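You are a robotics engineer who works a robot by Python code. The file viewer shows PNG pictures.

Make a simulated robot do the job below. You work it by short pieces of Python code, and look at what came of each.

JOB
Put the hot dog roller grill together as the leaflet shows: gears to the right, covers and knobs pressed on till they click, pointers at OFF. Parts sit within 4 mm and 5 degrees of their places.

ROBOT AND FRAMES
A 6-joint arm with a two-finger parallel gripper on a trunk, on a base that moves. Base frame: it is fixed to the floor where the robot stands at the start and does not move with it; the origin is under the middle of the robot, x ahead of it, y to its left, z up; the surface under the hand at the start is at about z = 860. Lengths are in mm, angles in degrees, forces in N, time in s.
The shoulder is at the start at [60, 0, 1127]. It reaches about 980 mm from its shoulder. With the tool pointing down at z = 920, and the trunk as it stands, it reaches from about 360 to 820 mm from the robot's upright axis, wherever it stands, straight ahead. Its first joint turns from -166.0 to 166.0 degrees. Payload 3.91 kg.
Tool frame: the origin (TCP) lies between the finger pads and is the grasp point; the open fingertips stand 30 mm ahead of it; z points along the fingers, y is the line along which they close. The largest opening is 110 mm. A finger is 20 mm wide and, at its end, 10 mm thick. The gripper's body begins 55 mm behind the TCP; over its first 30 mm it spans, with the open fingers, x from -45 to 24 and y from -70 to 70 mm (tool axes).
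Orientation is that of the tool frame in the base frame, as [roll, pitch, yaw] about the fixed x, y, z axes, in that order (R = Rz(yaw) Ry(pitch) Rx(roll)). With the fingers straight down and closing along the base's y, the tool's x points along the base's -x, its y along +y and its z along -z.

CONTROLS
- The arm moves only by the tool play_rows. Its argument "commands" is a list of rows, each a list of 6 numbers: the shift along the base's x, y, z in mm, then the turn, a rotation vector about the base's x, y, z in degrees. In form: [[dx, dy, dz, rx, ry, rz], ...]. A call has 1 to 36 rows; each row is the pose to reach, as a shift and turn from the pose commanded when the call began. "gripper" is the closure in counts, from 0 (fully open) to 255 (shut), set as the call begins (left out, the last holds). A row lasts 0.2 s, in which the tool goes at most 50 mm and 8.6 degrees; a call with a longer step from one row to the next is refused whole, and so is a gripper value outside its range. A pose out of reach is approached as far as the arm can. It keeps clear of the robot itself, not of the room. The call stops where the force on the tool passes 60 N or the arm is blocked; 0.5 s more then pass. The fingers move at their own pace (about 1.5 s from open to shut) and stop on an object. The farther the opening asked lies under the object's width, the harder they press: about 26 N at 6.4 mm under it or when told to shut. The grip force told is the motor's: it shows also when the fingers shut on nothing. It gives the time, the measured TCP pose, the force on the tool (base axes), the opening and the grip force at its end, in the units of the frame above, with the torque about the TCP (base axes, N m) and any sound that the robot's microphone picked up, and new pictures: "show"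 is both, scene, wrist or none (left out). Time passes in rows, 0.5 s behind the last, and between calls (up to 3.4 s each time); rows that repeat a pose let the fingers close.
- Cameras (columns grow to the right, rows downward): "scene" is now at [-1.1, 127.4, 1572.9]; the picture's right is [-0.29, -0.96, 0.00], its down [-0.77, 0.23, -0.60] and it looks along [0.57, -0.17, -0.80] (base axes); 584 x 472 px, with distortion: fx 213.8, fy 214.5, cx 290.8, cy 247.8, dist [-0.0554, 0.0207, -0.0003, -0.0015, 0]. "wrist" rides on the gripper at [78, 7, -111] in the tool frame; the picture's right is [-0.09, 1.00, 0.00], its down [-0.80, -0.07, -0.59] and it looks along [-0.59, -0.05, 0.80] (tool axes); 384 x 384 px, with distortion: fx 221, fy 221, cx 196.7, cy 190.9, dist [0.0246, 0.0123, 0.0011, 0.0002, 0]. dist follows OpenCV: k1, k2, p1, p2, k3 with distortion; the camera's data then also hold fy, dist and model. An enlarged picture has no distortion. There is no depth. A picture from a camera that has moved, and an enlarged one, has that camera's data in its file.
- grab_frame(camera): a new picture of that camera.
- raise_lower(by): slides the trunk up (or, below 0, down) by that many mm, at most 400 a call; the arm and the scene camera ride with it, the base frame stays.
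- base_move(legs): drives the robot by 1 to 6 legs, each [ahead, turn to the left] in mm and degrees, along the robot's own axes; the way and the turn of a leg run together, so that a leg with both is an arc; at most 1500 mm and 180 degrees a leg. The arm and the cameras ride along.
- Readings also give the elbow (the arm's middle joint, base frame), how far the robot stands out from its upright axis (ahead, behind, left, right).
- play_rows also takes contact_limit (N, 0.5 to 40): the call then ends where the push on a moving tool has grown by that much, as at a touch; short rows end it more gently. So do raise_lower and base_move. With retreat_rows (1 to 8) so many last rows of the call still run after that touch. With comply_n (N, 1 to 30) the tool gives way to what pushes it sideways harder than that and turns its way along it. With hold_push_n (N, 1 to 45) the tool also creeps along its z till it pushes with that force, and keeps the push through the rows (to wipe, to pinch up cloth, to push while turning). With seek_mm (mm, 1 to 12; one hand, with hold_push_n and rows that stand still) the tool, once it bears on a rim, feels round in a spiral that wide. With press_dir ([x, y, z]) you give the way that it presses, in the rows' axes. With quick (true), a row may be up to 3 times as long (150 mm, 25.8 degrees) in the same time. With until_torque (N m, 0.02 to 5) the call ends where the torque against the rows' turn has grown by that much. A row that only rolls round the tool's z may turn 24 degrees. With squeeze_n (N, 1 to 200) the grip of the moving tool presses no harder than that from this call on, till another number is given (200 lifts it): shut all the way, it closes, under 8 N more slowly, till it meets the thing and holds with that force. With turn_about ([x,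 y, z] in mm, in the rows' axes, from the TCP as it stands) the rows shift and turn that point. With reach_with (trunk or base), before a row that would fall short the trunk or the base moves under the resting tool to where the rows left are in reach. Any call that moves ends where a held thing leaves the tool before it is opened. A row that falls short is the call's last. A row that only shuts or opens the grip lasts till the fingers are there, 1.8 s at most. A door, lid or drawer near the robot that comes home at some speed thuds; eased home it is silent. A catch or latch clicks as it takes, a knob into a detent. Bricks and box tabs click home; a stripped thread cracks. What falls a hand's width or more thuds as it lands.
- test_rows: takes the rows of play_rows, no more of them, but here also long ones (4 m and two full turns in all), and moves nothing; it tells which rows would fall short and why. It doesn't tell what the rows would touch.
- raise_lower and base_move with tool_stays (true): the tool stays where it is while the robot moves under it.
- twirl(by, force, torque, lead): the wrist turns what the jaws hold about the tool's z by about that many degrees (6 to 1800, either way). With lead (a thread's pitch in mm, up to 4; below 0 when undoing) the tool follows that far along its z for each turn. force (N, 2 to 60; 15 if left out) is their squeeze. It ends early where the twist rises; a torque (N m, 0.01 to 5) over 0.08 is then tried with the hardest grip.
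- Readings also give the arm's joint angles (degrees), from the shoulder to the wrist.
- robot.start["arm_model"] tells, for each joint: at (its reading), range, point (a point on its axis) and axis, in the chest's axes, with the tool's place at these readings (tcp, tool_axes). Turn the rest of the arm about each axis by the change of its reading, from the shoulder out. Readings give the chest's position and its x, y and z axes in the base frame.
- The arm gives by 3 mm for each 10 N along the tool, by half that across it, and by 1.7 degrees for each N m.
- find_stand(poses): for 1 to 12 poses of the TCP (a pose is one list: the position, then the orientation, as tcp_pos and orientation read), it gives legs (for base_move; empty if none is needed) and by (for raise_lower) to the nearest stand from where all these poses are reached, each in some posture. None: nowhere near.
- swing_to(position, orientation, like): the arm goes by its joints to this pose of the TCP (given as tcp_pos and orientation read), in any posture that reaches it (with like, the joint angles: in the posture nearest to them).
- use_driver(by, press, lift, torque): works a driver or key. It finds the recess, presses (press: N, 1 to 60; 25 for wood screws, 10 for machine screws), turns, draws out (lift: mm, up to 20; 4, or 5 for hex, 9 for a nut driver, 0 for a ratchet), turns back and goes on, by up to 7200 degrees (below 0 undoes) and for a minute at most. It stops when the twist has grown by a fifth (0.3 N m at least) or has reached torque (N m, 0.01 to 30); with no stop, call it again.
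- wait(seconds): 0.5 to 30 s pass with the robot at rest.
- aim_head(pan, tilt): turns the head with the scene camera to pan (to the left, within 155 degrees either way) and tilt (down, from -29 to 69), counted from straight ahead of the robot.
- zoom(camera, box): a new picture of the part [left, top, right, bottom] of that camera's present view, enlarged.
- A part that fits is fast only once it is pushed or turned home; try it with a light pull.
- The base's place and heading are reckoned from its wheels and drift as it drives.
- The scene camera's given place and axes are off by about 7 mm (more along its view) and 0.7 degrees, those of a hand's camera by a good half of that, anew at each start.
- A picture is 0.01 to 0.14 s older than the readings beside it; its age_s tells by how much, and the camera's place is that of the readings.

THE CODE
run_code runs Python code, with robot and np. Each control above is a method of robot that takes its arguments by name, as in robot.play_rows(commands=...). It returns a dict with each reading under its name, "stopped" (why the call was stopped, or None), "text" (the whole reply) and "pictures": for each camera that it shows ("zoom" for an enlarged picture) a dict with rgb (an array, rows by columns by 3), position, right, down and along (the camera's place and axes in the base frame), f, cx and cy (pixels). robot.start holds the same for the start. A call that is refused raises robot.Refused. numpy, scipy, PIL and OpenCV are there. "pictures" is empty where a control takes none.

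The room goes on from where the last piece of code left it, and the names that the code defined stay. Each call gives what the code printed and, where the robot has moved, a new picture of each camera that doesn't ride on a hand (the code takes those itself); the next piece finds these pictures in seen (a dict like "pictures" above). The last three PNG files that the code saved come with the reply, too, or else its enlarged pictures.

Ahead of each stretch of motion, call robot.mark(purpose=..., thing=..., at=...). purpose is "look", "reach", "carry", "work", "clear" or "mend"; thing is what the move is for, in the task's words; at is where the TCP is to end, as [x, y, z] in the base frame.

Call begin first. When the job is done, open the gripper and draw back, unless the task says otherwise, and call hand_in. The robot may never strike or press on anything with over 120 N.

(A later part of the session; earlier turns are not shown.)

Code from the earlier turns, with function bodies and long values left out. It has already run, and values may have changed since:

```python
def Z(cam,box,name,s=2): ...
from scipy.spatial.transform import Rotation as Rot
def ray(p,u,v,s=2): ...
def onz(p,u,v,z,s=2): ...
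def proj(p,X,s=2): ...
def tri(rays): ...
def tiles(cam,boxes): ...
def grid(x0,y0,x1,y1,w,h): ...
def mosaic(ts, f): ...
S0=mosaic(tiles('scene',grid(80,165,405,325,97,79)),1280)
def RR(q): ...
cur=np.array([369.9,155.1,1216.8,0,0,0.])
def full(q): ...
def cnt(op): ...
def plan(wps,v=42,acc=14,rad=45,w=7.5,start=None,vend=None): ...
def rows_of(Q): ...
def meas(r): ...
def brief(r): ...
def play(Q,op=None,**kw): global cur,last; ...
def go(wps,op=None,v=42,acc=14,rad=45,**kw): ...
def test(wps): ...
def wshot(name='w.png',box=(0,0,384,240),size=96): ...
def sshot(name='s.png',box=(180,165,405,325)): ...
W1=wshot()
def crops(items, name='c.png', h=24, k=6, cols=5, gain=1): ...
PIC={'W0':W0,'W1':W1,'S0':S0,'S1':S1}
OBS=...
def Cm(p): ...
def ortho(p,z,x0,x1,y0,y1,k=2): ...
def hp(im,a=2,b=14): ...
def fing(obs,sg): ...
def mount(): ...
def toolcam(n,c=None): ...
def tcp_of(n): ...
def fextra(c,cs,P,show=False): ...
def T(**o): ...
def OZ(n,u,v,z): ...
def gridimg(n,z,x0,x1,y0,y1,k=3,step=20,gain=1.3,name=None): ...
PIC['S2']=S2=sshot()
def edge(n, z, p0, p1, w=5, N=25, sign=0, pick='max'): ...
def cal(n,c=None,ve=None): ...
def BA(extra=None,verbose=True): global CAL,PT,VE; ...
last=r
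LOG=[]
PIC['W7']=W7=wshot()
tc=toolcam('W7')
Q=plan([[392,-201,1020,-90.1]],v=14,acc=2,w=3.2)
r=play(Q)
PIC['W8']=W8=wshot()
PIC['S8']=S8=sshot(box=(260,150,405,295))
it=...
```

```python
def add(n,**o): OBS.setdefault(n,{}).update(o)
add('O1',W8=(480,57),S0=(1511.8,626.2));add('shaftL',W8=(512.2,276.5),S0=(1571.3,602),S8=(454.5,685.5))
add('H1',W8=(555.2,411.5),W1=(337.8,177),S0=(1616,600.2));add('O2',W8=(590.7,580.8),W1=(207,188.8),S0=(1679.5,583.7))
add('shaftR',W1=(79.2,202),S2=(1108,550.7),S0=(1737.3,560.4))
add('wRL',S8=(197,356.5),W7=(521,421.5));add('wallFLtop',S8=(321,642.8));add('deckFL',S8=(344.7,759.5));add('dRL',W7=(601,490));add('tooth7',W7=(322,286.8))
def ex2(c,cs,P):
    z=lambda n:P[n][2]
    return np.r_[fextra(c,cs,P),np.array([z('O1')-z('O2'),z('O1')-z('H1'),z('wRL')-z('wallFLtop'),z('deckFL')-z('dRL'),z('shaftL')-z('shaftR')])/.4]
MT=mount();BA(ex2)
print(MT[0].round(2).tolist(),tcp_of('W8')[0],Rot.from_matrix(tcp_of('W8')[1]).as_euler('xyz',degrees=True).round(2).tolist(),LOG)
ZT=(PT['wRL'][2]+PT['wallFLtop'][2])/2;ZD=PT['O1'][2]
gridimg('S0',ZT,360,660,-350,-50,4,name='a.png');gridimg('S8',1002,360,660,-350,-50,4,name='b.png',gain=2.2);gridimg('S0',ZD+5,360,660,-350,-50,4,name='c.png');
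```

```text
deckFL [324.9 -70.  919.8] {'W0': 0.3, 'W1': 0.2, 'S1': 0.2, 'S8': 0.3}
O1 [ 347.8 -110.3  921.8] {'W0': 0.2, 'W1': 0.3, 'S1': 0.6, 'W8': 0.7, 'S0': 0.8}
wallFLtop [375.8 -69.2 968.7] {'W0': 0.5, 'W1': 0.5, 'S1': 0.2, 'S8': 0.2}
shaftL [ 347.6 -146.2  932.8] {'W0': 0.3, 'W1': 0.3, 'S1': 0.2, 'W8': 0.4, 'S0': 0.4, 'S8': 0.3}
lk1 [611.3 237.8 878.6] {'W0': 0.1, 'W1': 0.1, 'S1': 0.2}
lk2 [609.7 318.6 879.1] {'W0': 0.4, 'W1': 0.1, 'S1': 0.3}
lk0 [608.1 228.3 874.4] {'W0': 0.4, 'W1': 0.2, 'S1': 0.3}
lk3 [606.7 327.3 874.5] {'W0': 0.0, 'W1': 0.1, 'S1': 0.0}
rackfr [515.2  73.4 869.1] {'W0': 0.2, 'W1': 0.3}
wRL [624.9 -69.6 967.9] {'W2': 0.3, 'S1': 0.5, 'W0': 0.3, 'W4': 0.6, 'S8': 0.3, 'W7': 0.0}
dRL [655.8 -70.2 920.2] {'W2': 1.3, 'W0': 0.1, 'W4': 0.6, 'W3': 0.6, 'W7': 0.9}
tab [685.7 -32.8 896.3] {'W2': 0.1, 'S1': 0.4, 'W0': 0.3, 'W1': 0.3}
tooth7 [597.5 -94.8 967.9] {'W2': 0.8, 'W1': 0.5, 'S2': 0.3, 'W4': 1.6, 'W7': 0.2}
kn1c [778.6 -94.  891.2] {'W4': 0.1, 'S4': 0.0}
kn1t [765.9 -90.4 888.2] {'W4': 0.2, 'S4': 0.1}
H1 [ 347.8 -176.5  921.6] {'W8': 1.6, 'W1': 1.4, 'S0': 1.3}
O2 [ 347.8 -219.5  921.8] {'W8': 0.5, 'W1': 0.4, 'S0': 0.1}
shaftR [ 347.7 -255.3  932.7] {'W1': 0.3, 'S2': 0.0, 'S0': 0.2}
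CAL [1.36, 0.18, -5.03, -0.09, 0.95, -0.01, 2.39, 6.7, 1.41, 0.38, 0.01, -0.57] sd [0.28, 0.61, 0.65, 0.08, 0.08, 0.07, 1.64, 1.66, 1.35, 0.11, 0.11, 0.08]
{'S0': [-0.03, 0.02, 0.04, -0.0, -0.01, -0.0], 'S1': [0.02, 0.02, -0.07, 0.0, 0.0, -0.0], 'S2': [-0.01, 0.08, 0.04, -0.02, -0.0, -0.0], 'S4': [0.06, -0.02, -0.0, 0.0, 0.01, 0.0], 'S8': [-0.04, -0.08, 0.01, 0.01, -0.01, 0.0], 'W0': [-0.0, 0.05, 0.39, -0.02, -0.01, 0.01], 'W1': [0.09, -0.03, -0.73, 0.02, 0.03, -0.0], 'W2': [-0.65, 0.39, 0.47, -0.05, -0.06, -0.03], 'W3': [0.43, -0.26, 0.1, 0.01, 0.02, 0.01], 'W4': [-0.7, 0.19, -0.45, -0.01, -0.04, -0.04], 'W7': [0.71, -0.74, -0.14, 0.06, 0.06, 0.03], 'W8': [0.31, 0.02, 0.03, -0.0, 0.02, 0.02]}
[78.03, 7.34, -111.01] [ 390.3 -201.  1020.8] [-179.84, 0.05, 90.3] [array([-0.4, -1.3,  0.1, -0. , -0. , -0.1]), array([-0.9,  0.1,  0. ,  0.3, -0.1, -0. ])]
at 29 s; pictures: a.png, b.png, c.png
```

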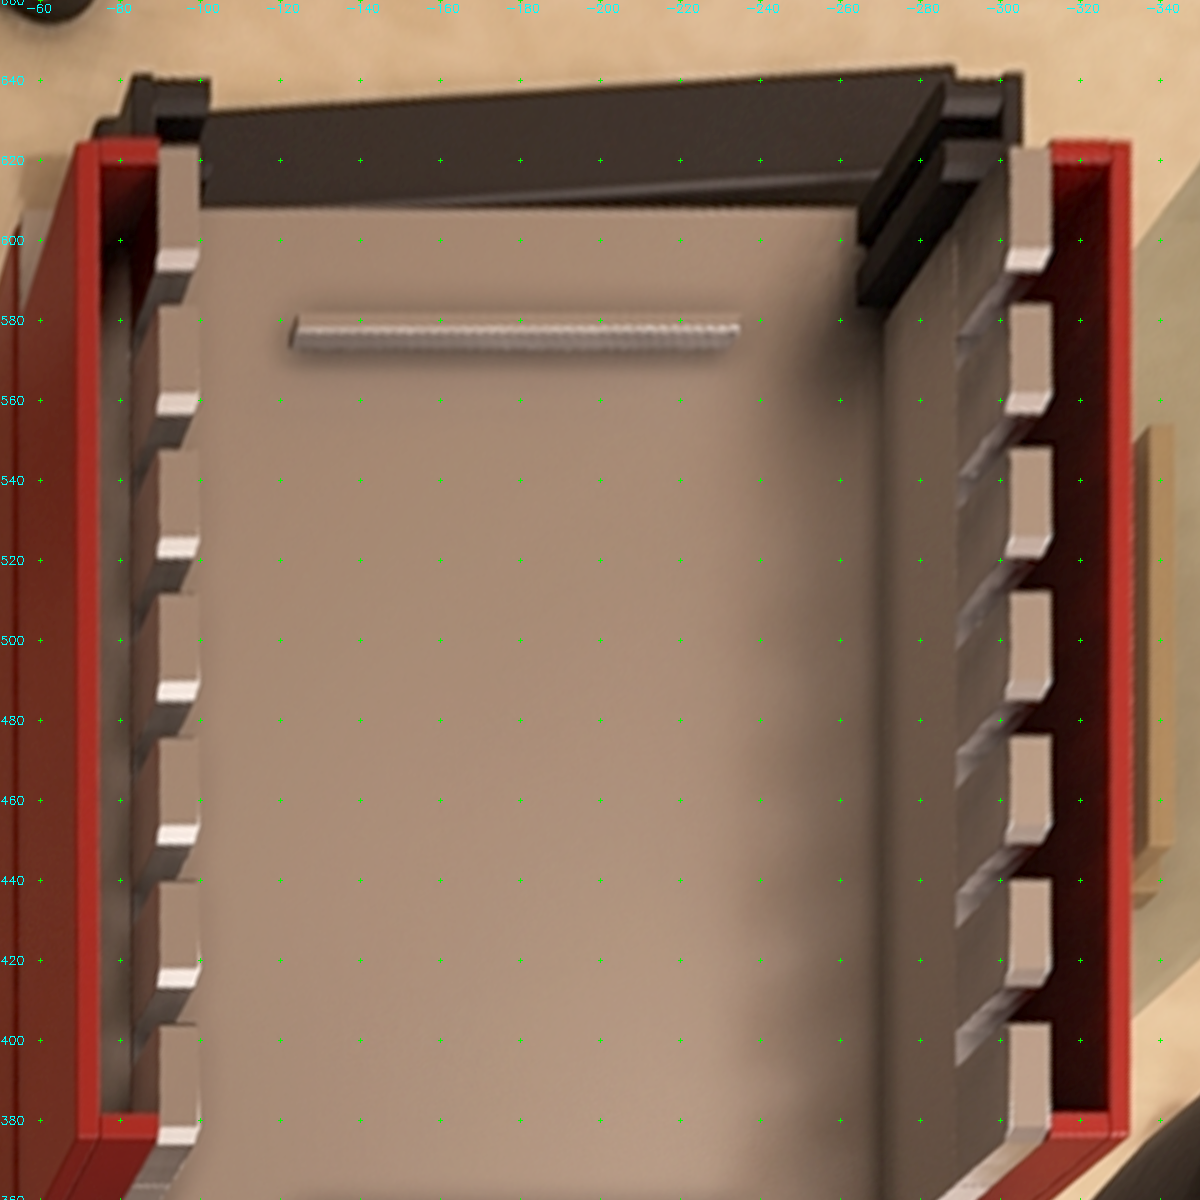

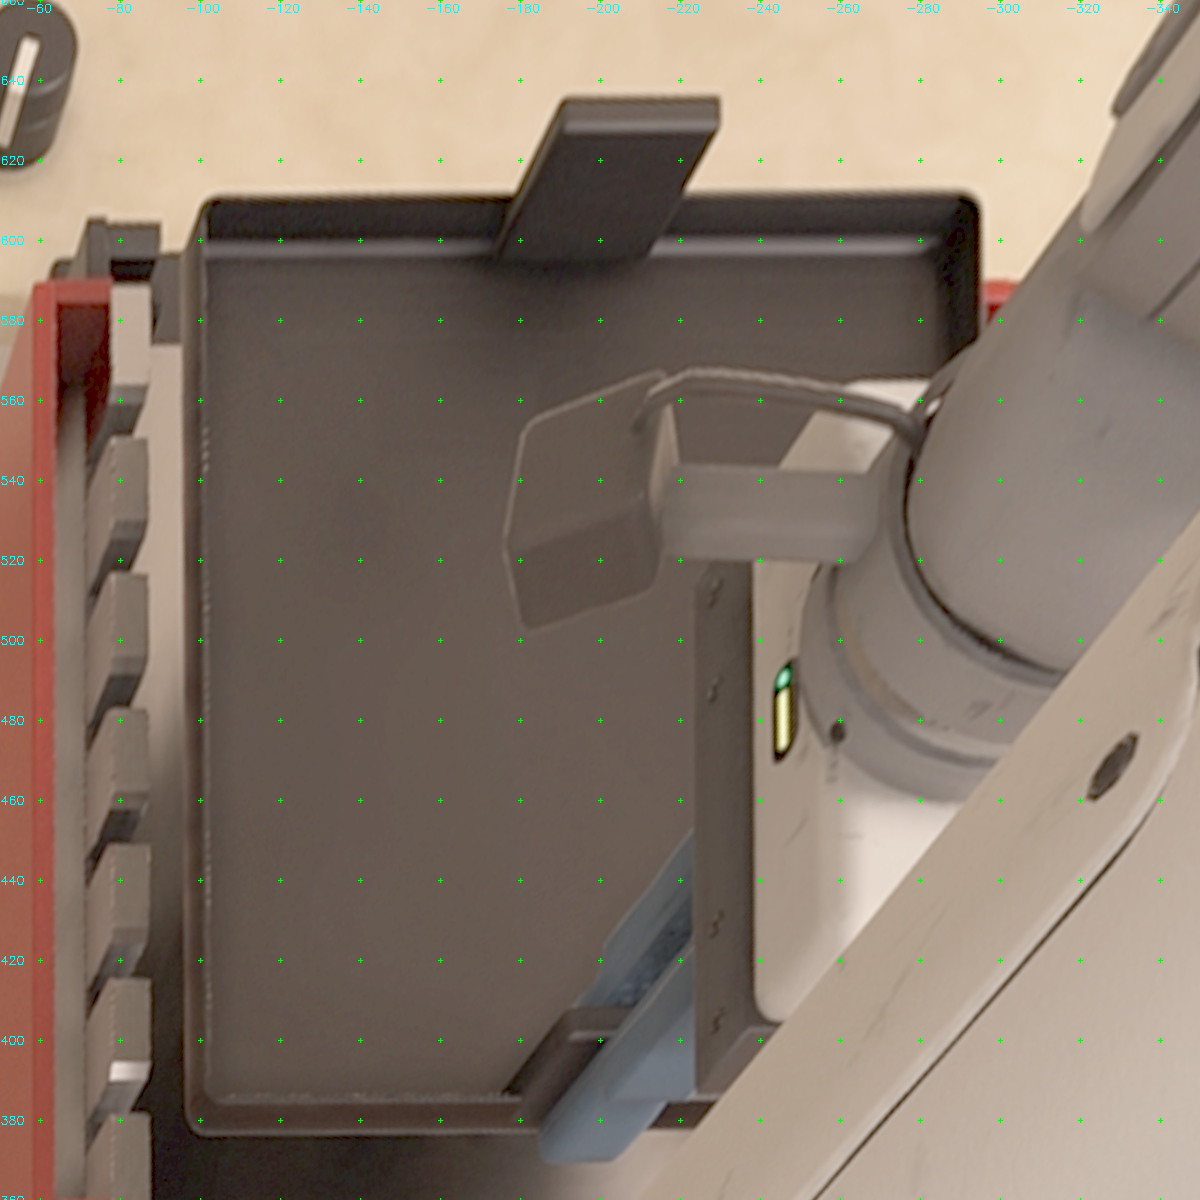

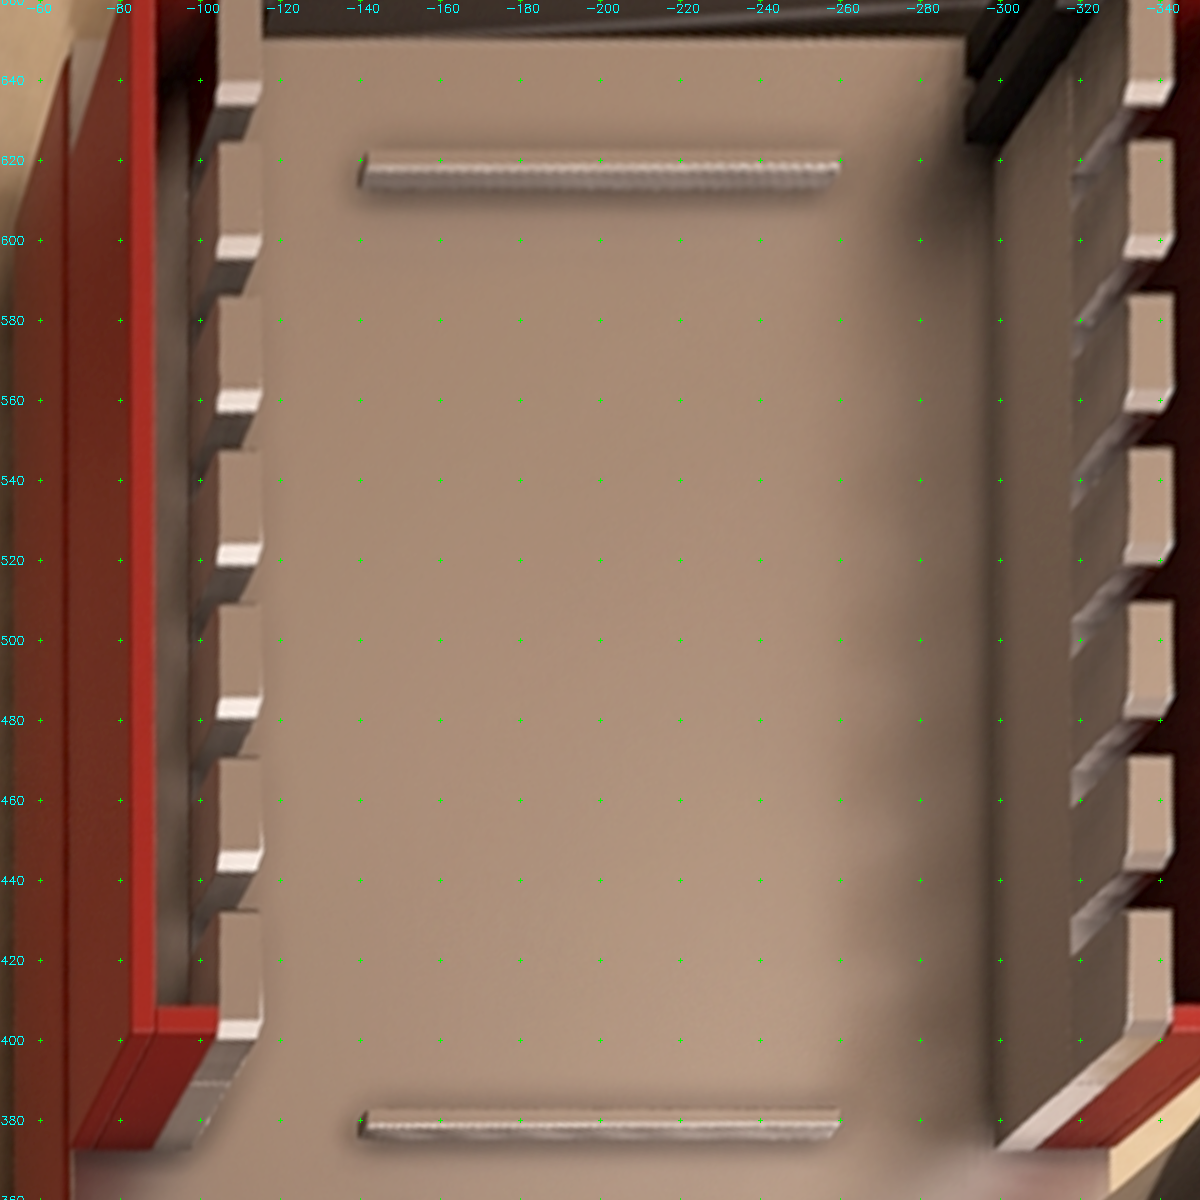

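```python
Q=plan([[392.2,-202,1006,-90.35],[392.2,-202,955,-90.35]],v=5,acc=1.5,rad=8)
r=play(Q,contact_limit=2.2);print(r['text'])
PIC['W9']=W9=wshot();PIC['S9']=S9=sshot(box=(260,150,405,295))
```

```text
t 33.6 pose [ 390.7 -202.3  955.3  -90.3    0.1    0.1] F [-0.1, -0.6, -2.0] T [-0.01, 0.25, -0.02] op 8.7 g 26.3 stop: stopped in row 17: the force on the tool changed by as much as was asked; the commanded pose now lies on the row's line, as far along as the tool got {"joints allow a turn about the tool's z of": [110.0, -230.0], 'stopped in row 17': "the force on the tool changed by as much as was asked; the commanded pose now lies on the row's line, as far along as the tool got"}
clock: 33.6
tcp_pos: [390.7, -202.3, 955.3]
orientation: [-179.9, -0.1, 89.7]
ft_force: [-0.1, -0.6, -2.0]
torque: [-0.01, 0.25, -0.02]
opening: 8.7
grasp_force: 26.3
joint angles: [31.5, 23.5, 0.0, 130.8, 0.3, 25.7, 58.5]
elbow: [228.4, -102.8, 1479.4]
joints allow a turn about the tool's z of: [110.0, -230.0]
trunk travel left (down, up): [-552.0, 58.0]
robot x, y, heading: [-0.8, 1.8, 0.1]
stands out: [451.0, 260.0, 263.0, 263.0]
chest position: [0.7, -0.1, 1127.5]
chest axes: [[1.0, 0.0, -0.0002], [0.0, 1.0, 0.0], [0.0002, 0.0, 1.0]]
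head pan, tilt: [-16.8, 53.3]
stopped in row 17: the force on the tool changed by as much as was asked; the commanded pose now lies on the row's line, as far along as the tool got
at 34 s; pictures: scene, w.png, s.png
```

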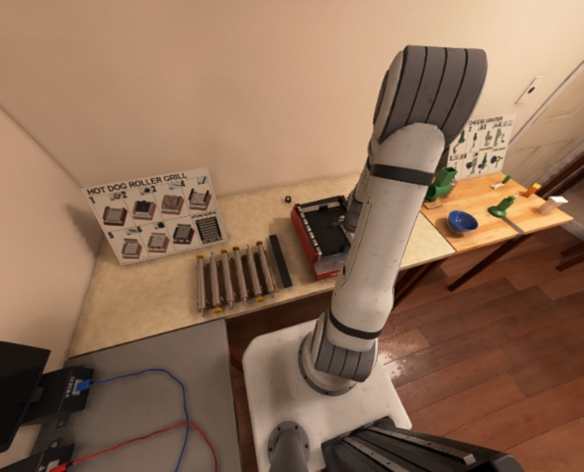

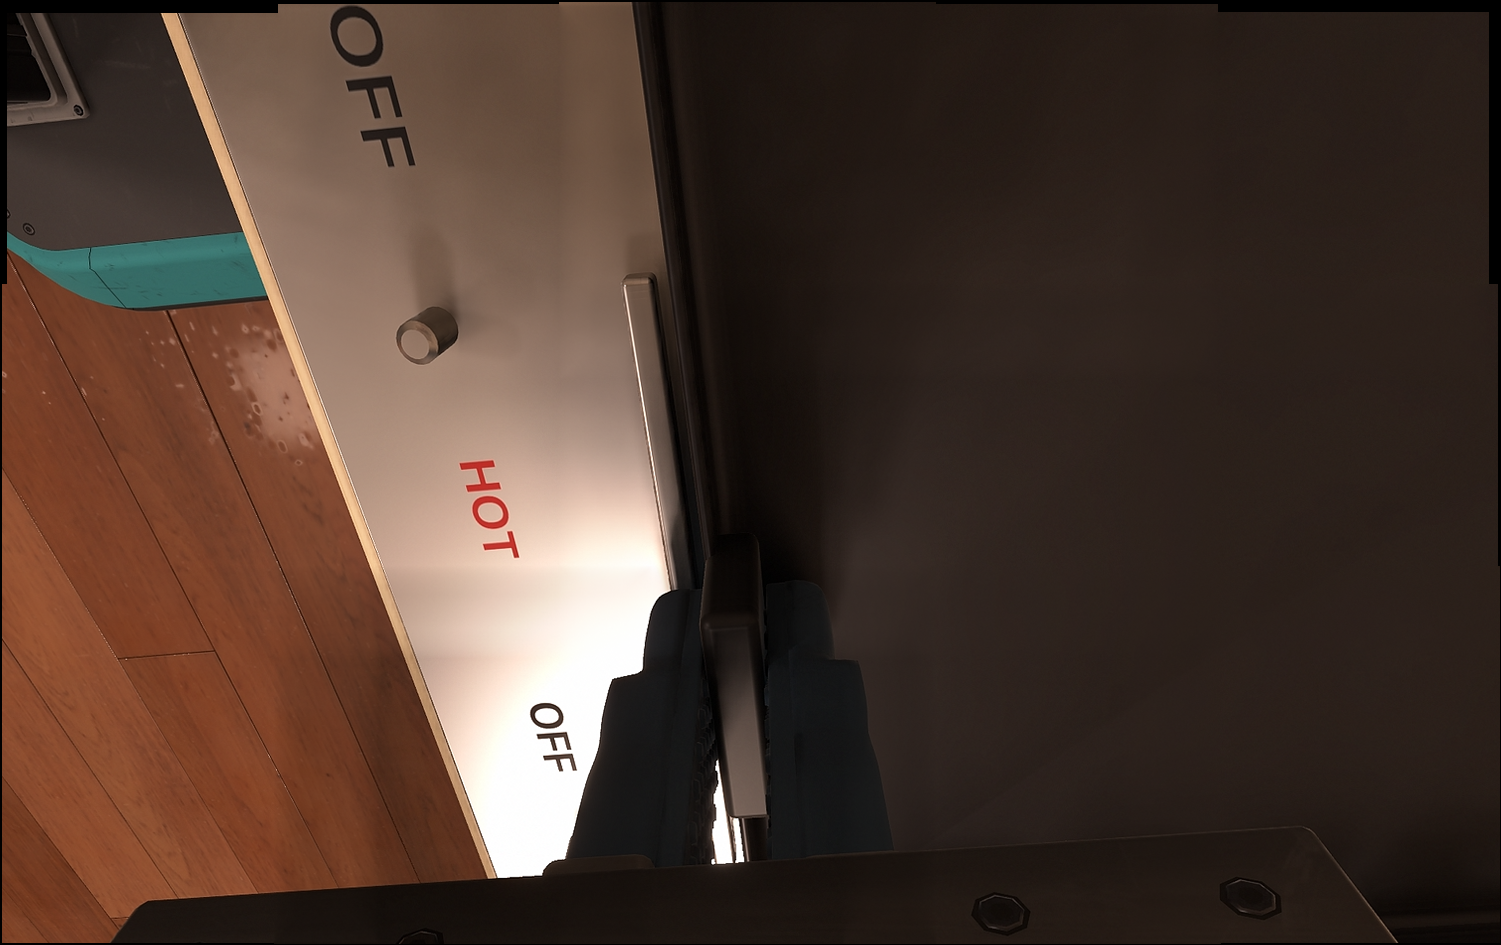

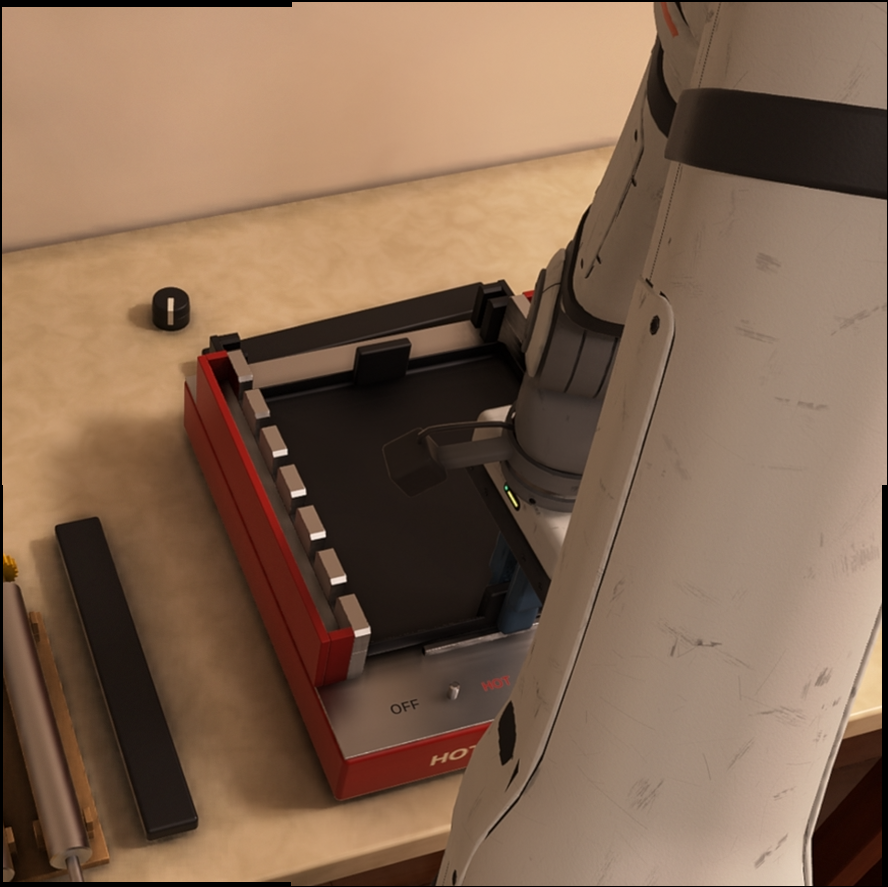

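```python
print(len(Q));cur=np.array([392.2,-202,955.3,-90.35,0,0])
def play(Q,op=None,**kw):
    global cur,last
    Q=[full(q) for q in Q];assert len(Q)<=36,len(Q)
    if op is not None: kw['gripper']=cnt(op)
    r=robot.play_rows(commands=rows_of(Q),**kw);last=r
    if r['stopped']:
        m=meas(r)
        if "row's line" in r['stopped']:
            P=np.array([cur]+Q);D=np.array([P[i]+(P[i+1]-P[i])*t for i in range(len(P)-1) for t in np.linspace(0,1,50)])
            cur=D[np.argmin(np.linalg.norm(D[:,:4]-m[:4],axis=1))].copy()
        else: cur=m
    else:
        cur=Q[-1].copy();LOG.append(meas(r)-cur)
    brief(r);return r
def brief(r):
    ex={k:r[k] for k in r if k not in robot.start and not k.startswith('joints allow') and not k.startswith('stopped')}
    print('t',r['clock'],'pose',meas(r).round(1),'F',r['ft_force'],'T',r['torque'],'op',r['opening'],'g',r['grasp_force'],'stop:',r['stopped'],ex)
print('tips',T(W0=(754,656),W1=(1174,607),S1=(416.5,488)),T(W0=(999,638),W1=(1477,584),S1=(200.5,535)))
for n,f in (('W0','a'),('W1','b'),('S1','c')): gridimg(n,893,280,580,0,360,4,name=f+'.png')
```

```text
17
tips (array([544.9, 141.4, 893. ]), [0.7, 0.5, 1.2]) (array([545.2, 281.6, 892.8]), [0.6, 0.2, 0.7])
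at 34 s; pictures: a.png, b.png, c.png
```

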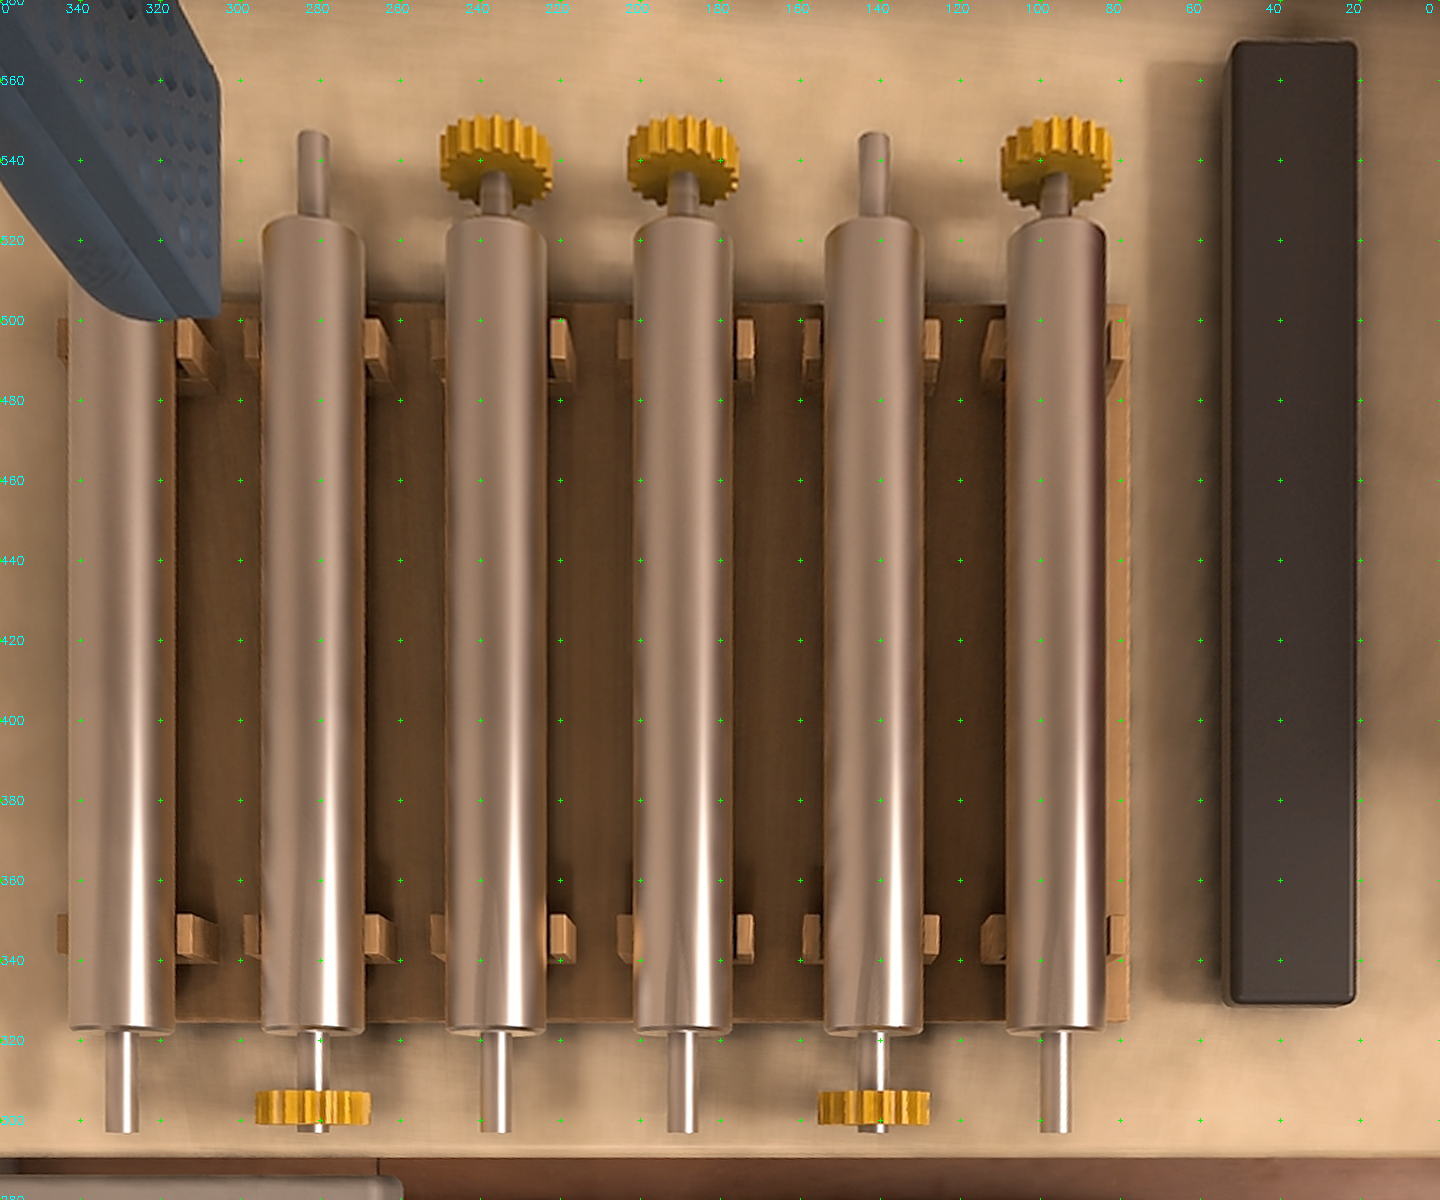

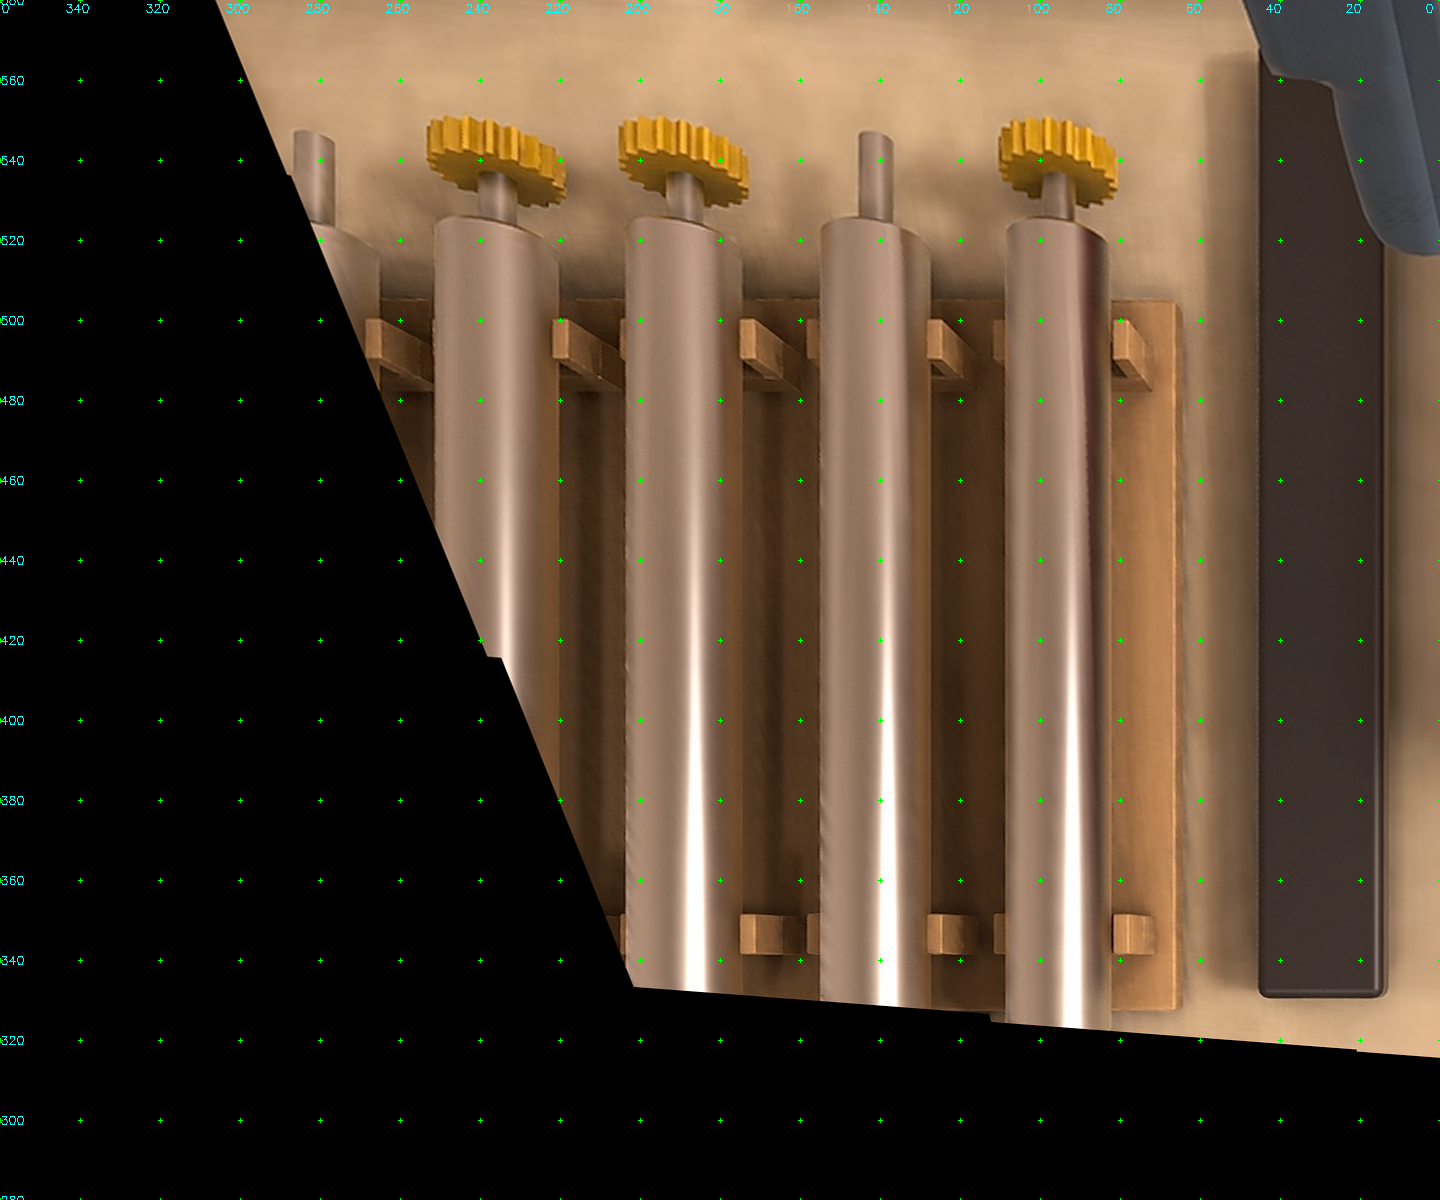

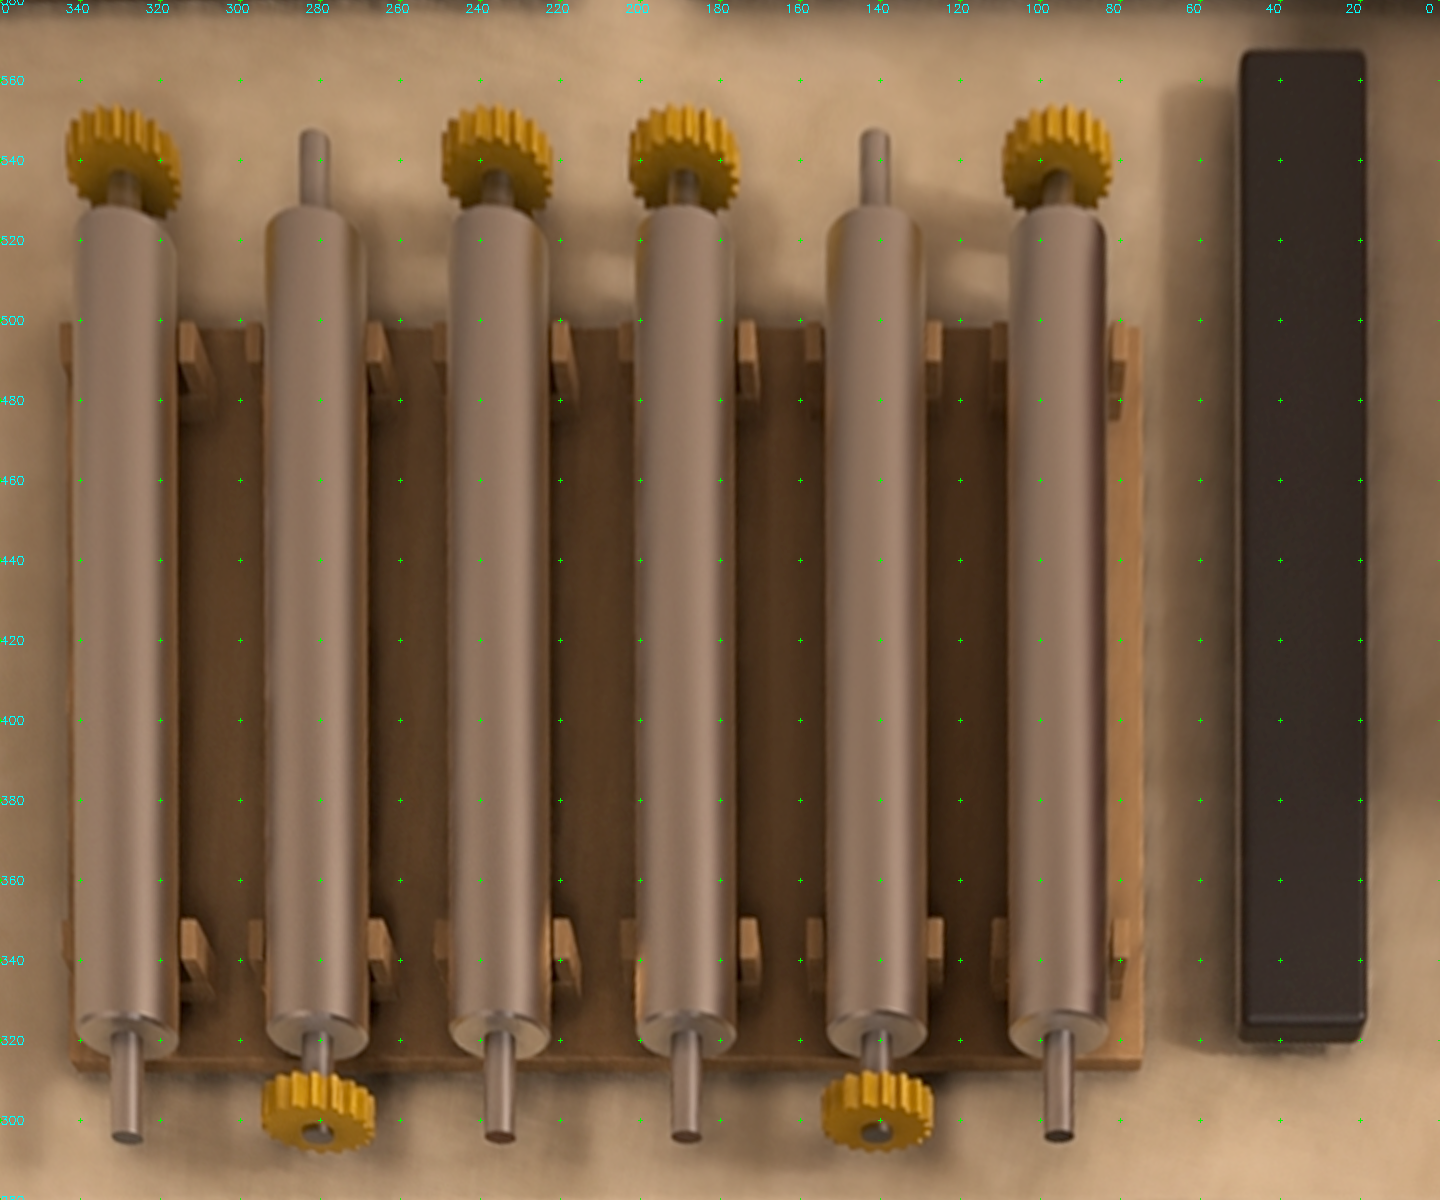

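```python
RY=[95.8,141.5,189.2,236,281.7,329.4];RX=421.3
robot.mark(purpose='clear',thing='drip tray',at=[392,-202,1020])
r=play([cur+[0,0,.3,0,0,0]],op=36)
robot.mark(purpose='reach',thing='first roller',at=[RX-17,RY[0],916])
r=go([[392.2,-202,1025,-88],[RX-17,RY[0],1025,-2],[RX-17,RY[0],950,0]],rad=[35,60])
PIC['W10']=W10=wshot();PIC['S10']=S10=sshot()
```

```text
t 34.3 pose [ 391.7 -203.2  956.4  -90.3    0.1    0.1] F [0.1, 0.2, 1.0] T [0.02, 0.05, 0.0] op 36.0 g 0.0 stop: None {}
t 38.2 pose [404.8  95.5 950.6  -0.1  -0.2   0.1] F [0.6, 0.6, -0.4] T [-0.03, 0.01, -0.01] op 36.0 g 0.1 stop: None {}
at 38 s; pictures: scene, w.png, s.png
```

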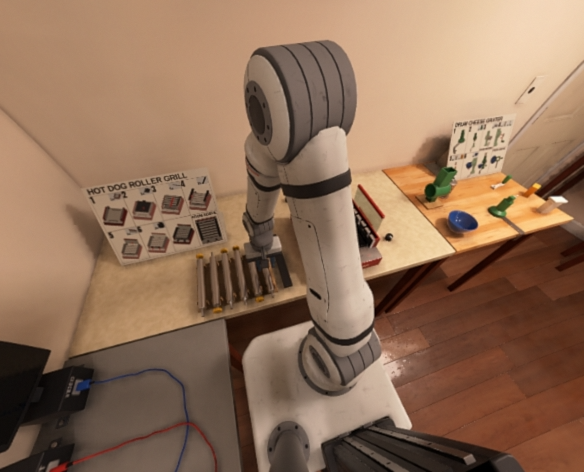

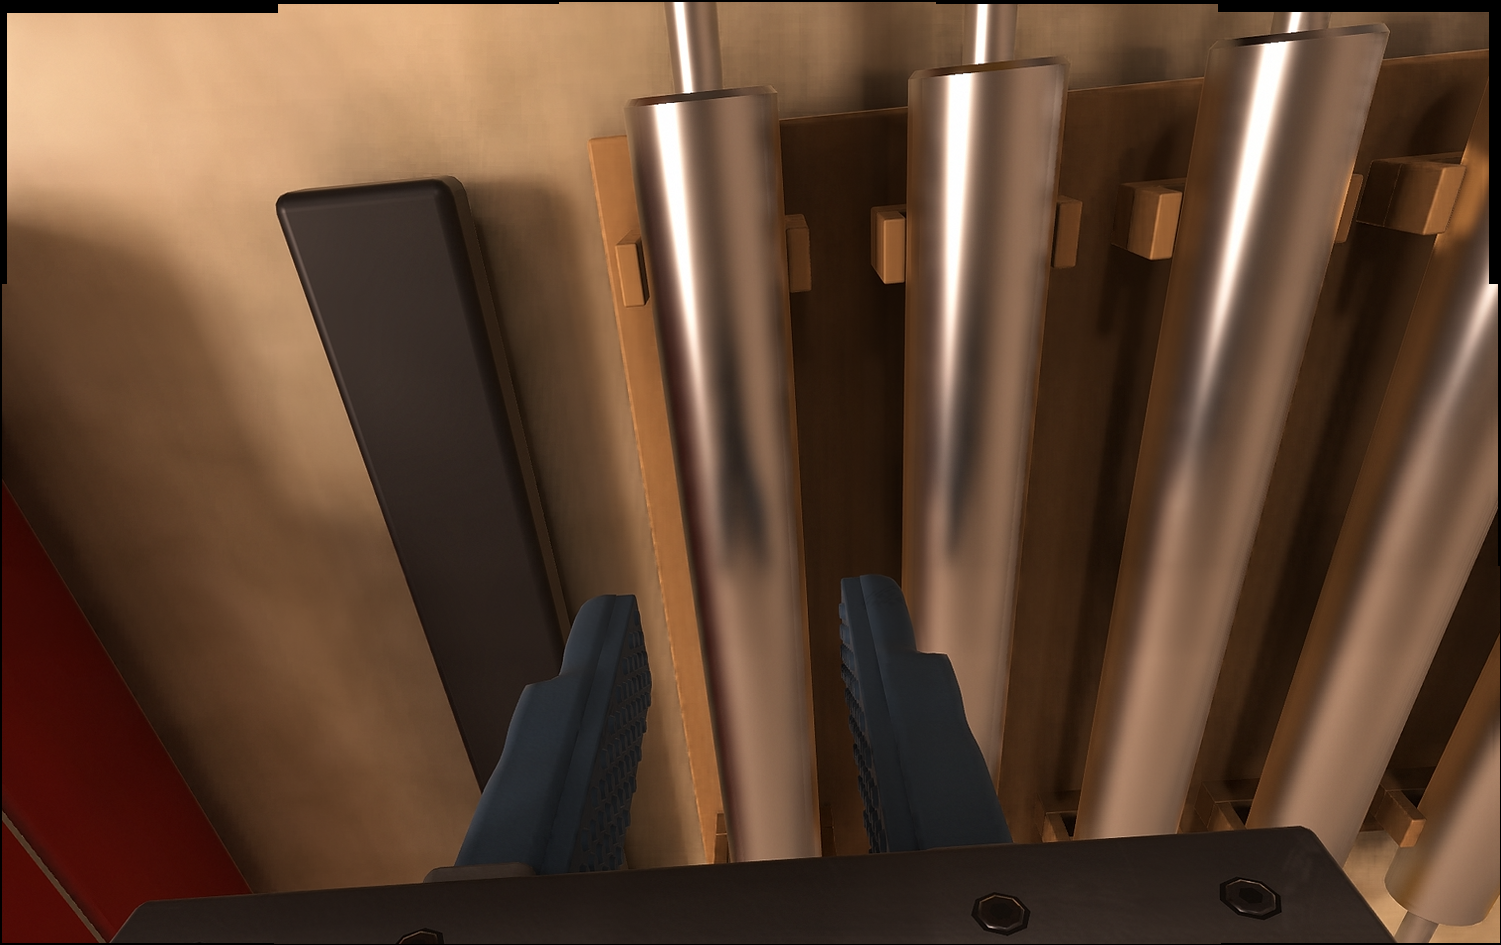

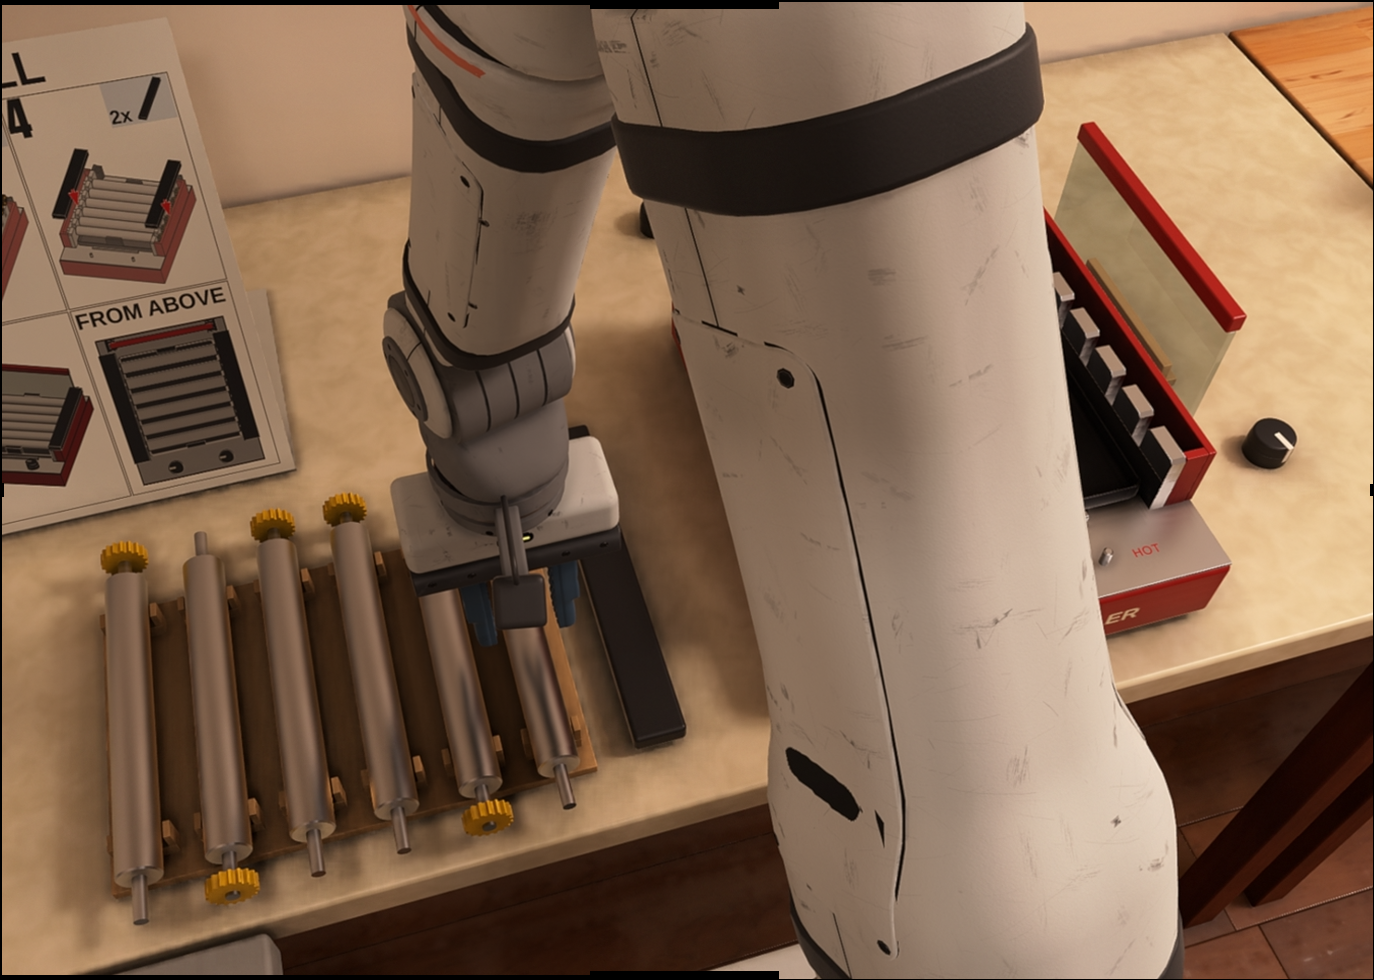

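```python
print(tcp_of('W10')[0])
gridimg('W10',892.7,300,480,0,260,5,name='a.png')
for n in ['W10','W0']:
  for y in RY[:3]:
    a=edge(n,892.7,(355,y-12.5),(410,y-12.5),w=2.5,sign=1);b=edge(n,892.7,(355,y+12.5),(410,y+12.5),w=3,sign=-1);print(n,a,b)
```

```text
[404.7  96.  950.7]
W10 (array([355. ,  81.6]), array([410. ,  82.1]), 0.53, 1.02) (array([355., 109.]), array([410., 109.]), 0.02, 0.01)
W10 (array([355. , 129.4]), array([410. , 129.4]), 0.0, 0.0) (array([355. , 154.7]), array([410. , 154.5]), -0.17, 0.08)
W10 (array([355. , 175.7]), array([410. , 175.8]), 0.13, 0.02) (array([355. , 203.1]), array([410. , 203.1]), -0.06, 0.02)
W0 (array([355. ,  82.9]), array([410. ,  82.6]), -0.23, 0.07) (array([355. , 108.6]), array([410. , 108.6]), 0.0, 0.03)
W0 (array([355. , 129.2]), array([410. , 129.2]), -0.03, 0.01) (array([355. , 154.2]), array([410. , 154.1]), -0.12, 0.03)
W0 (array([355. , 176.9]), array([410. , 176.9]), 0.01, 0.05) (array([355. , 201.9]), array([410. , 201.8]), -0.07, 0.04)
at 38 s; pictures: a.png
```

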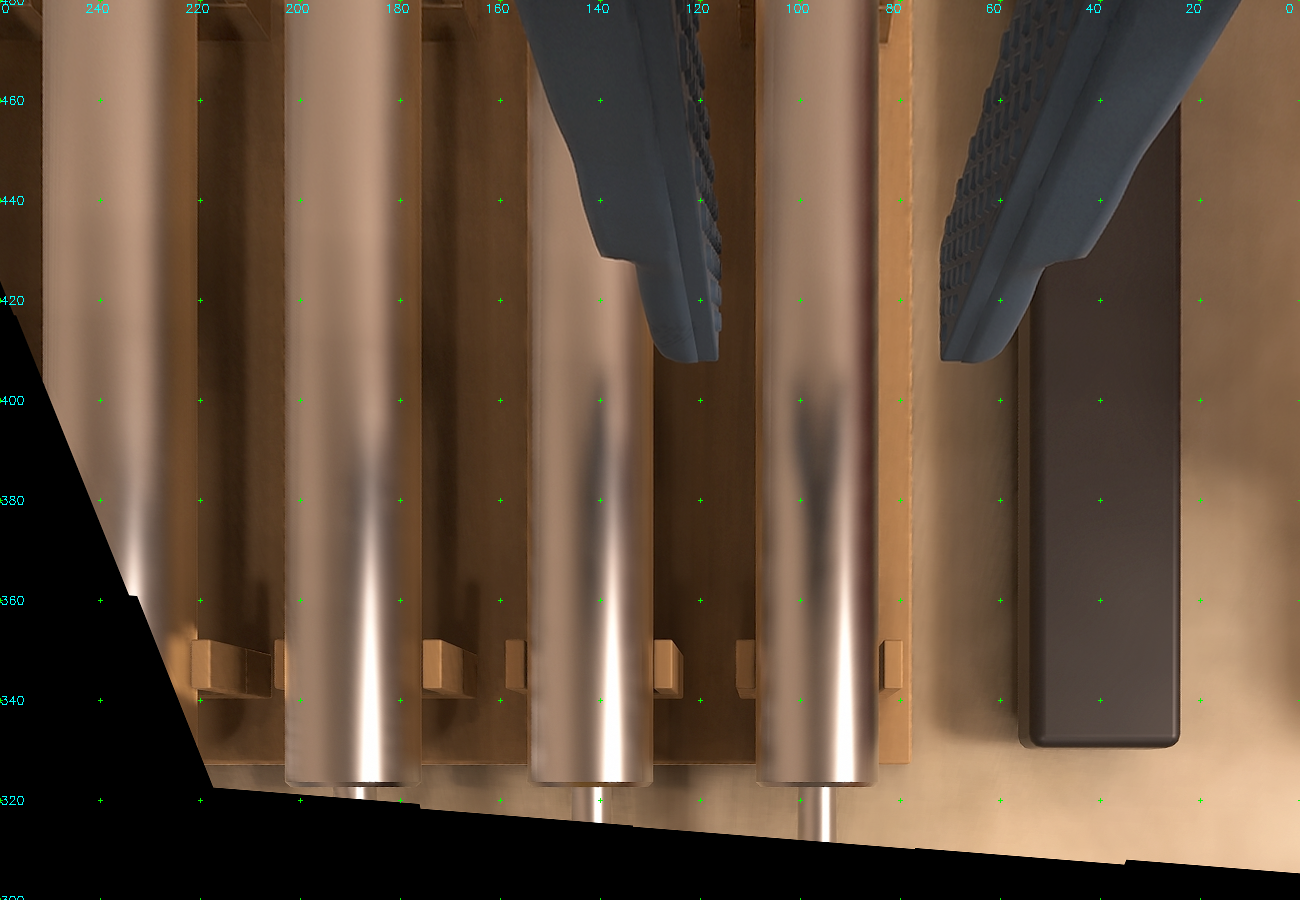

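```python
r=go([[RX-17,96.4,915,0]],v=16,acc=8)
r=play([cur],op=0)
PIC['W11']=W11=wshot('w0.png',box=(100,0,280,240))
robot.mark(purpose='carry',thing='first roller',at=[554,-184,977])
Q=list(plan([cur+[0,0,25,0,0,0]],v=8,acc=3));r=play(Q)
PIC['W12']=W12=wshot(box=(100,0,280,240))
```

```text
t 39.4 pose [404.9  96.1 915.   -0.1  -0.1   0. ] F [0.3, 0.4, 0.1] T [0.01, 0.03, -0.01] op 36.0 g 0.1 stop: None {}
t 40.2 pose [404.8  96.1 914.6  -0.1  -0.1   0. ] F [-0.5, -0.2, 0.2] T [-0.01, 0.02, 0.0] op 24.0 g 26.0 stop: None {'mean force': [-0.1, -0.32, -0.05]}
t 41.7 pose [404.   96.1 940.9  -0.1  -0.2   0.1] F [0.1, -1.5, -1.8] T [0.0, 0.01, 0.03] op 24.0 g 26.2 stop: None {}
at 42 s; pictures: scene, w0.png, w.png
```

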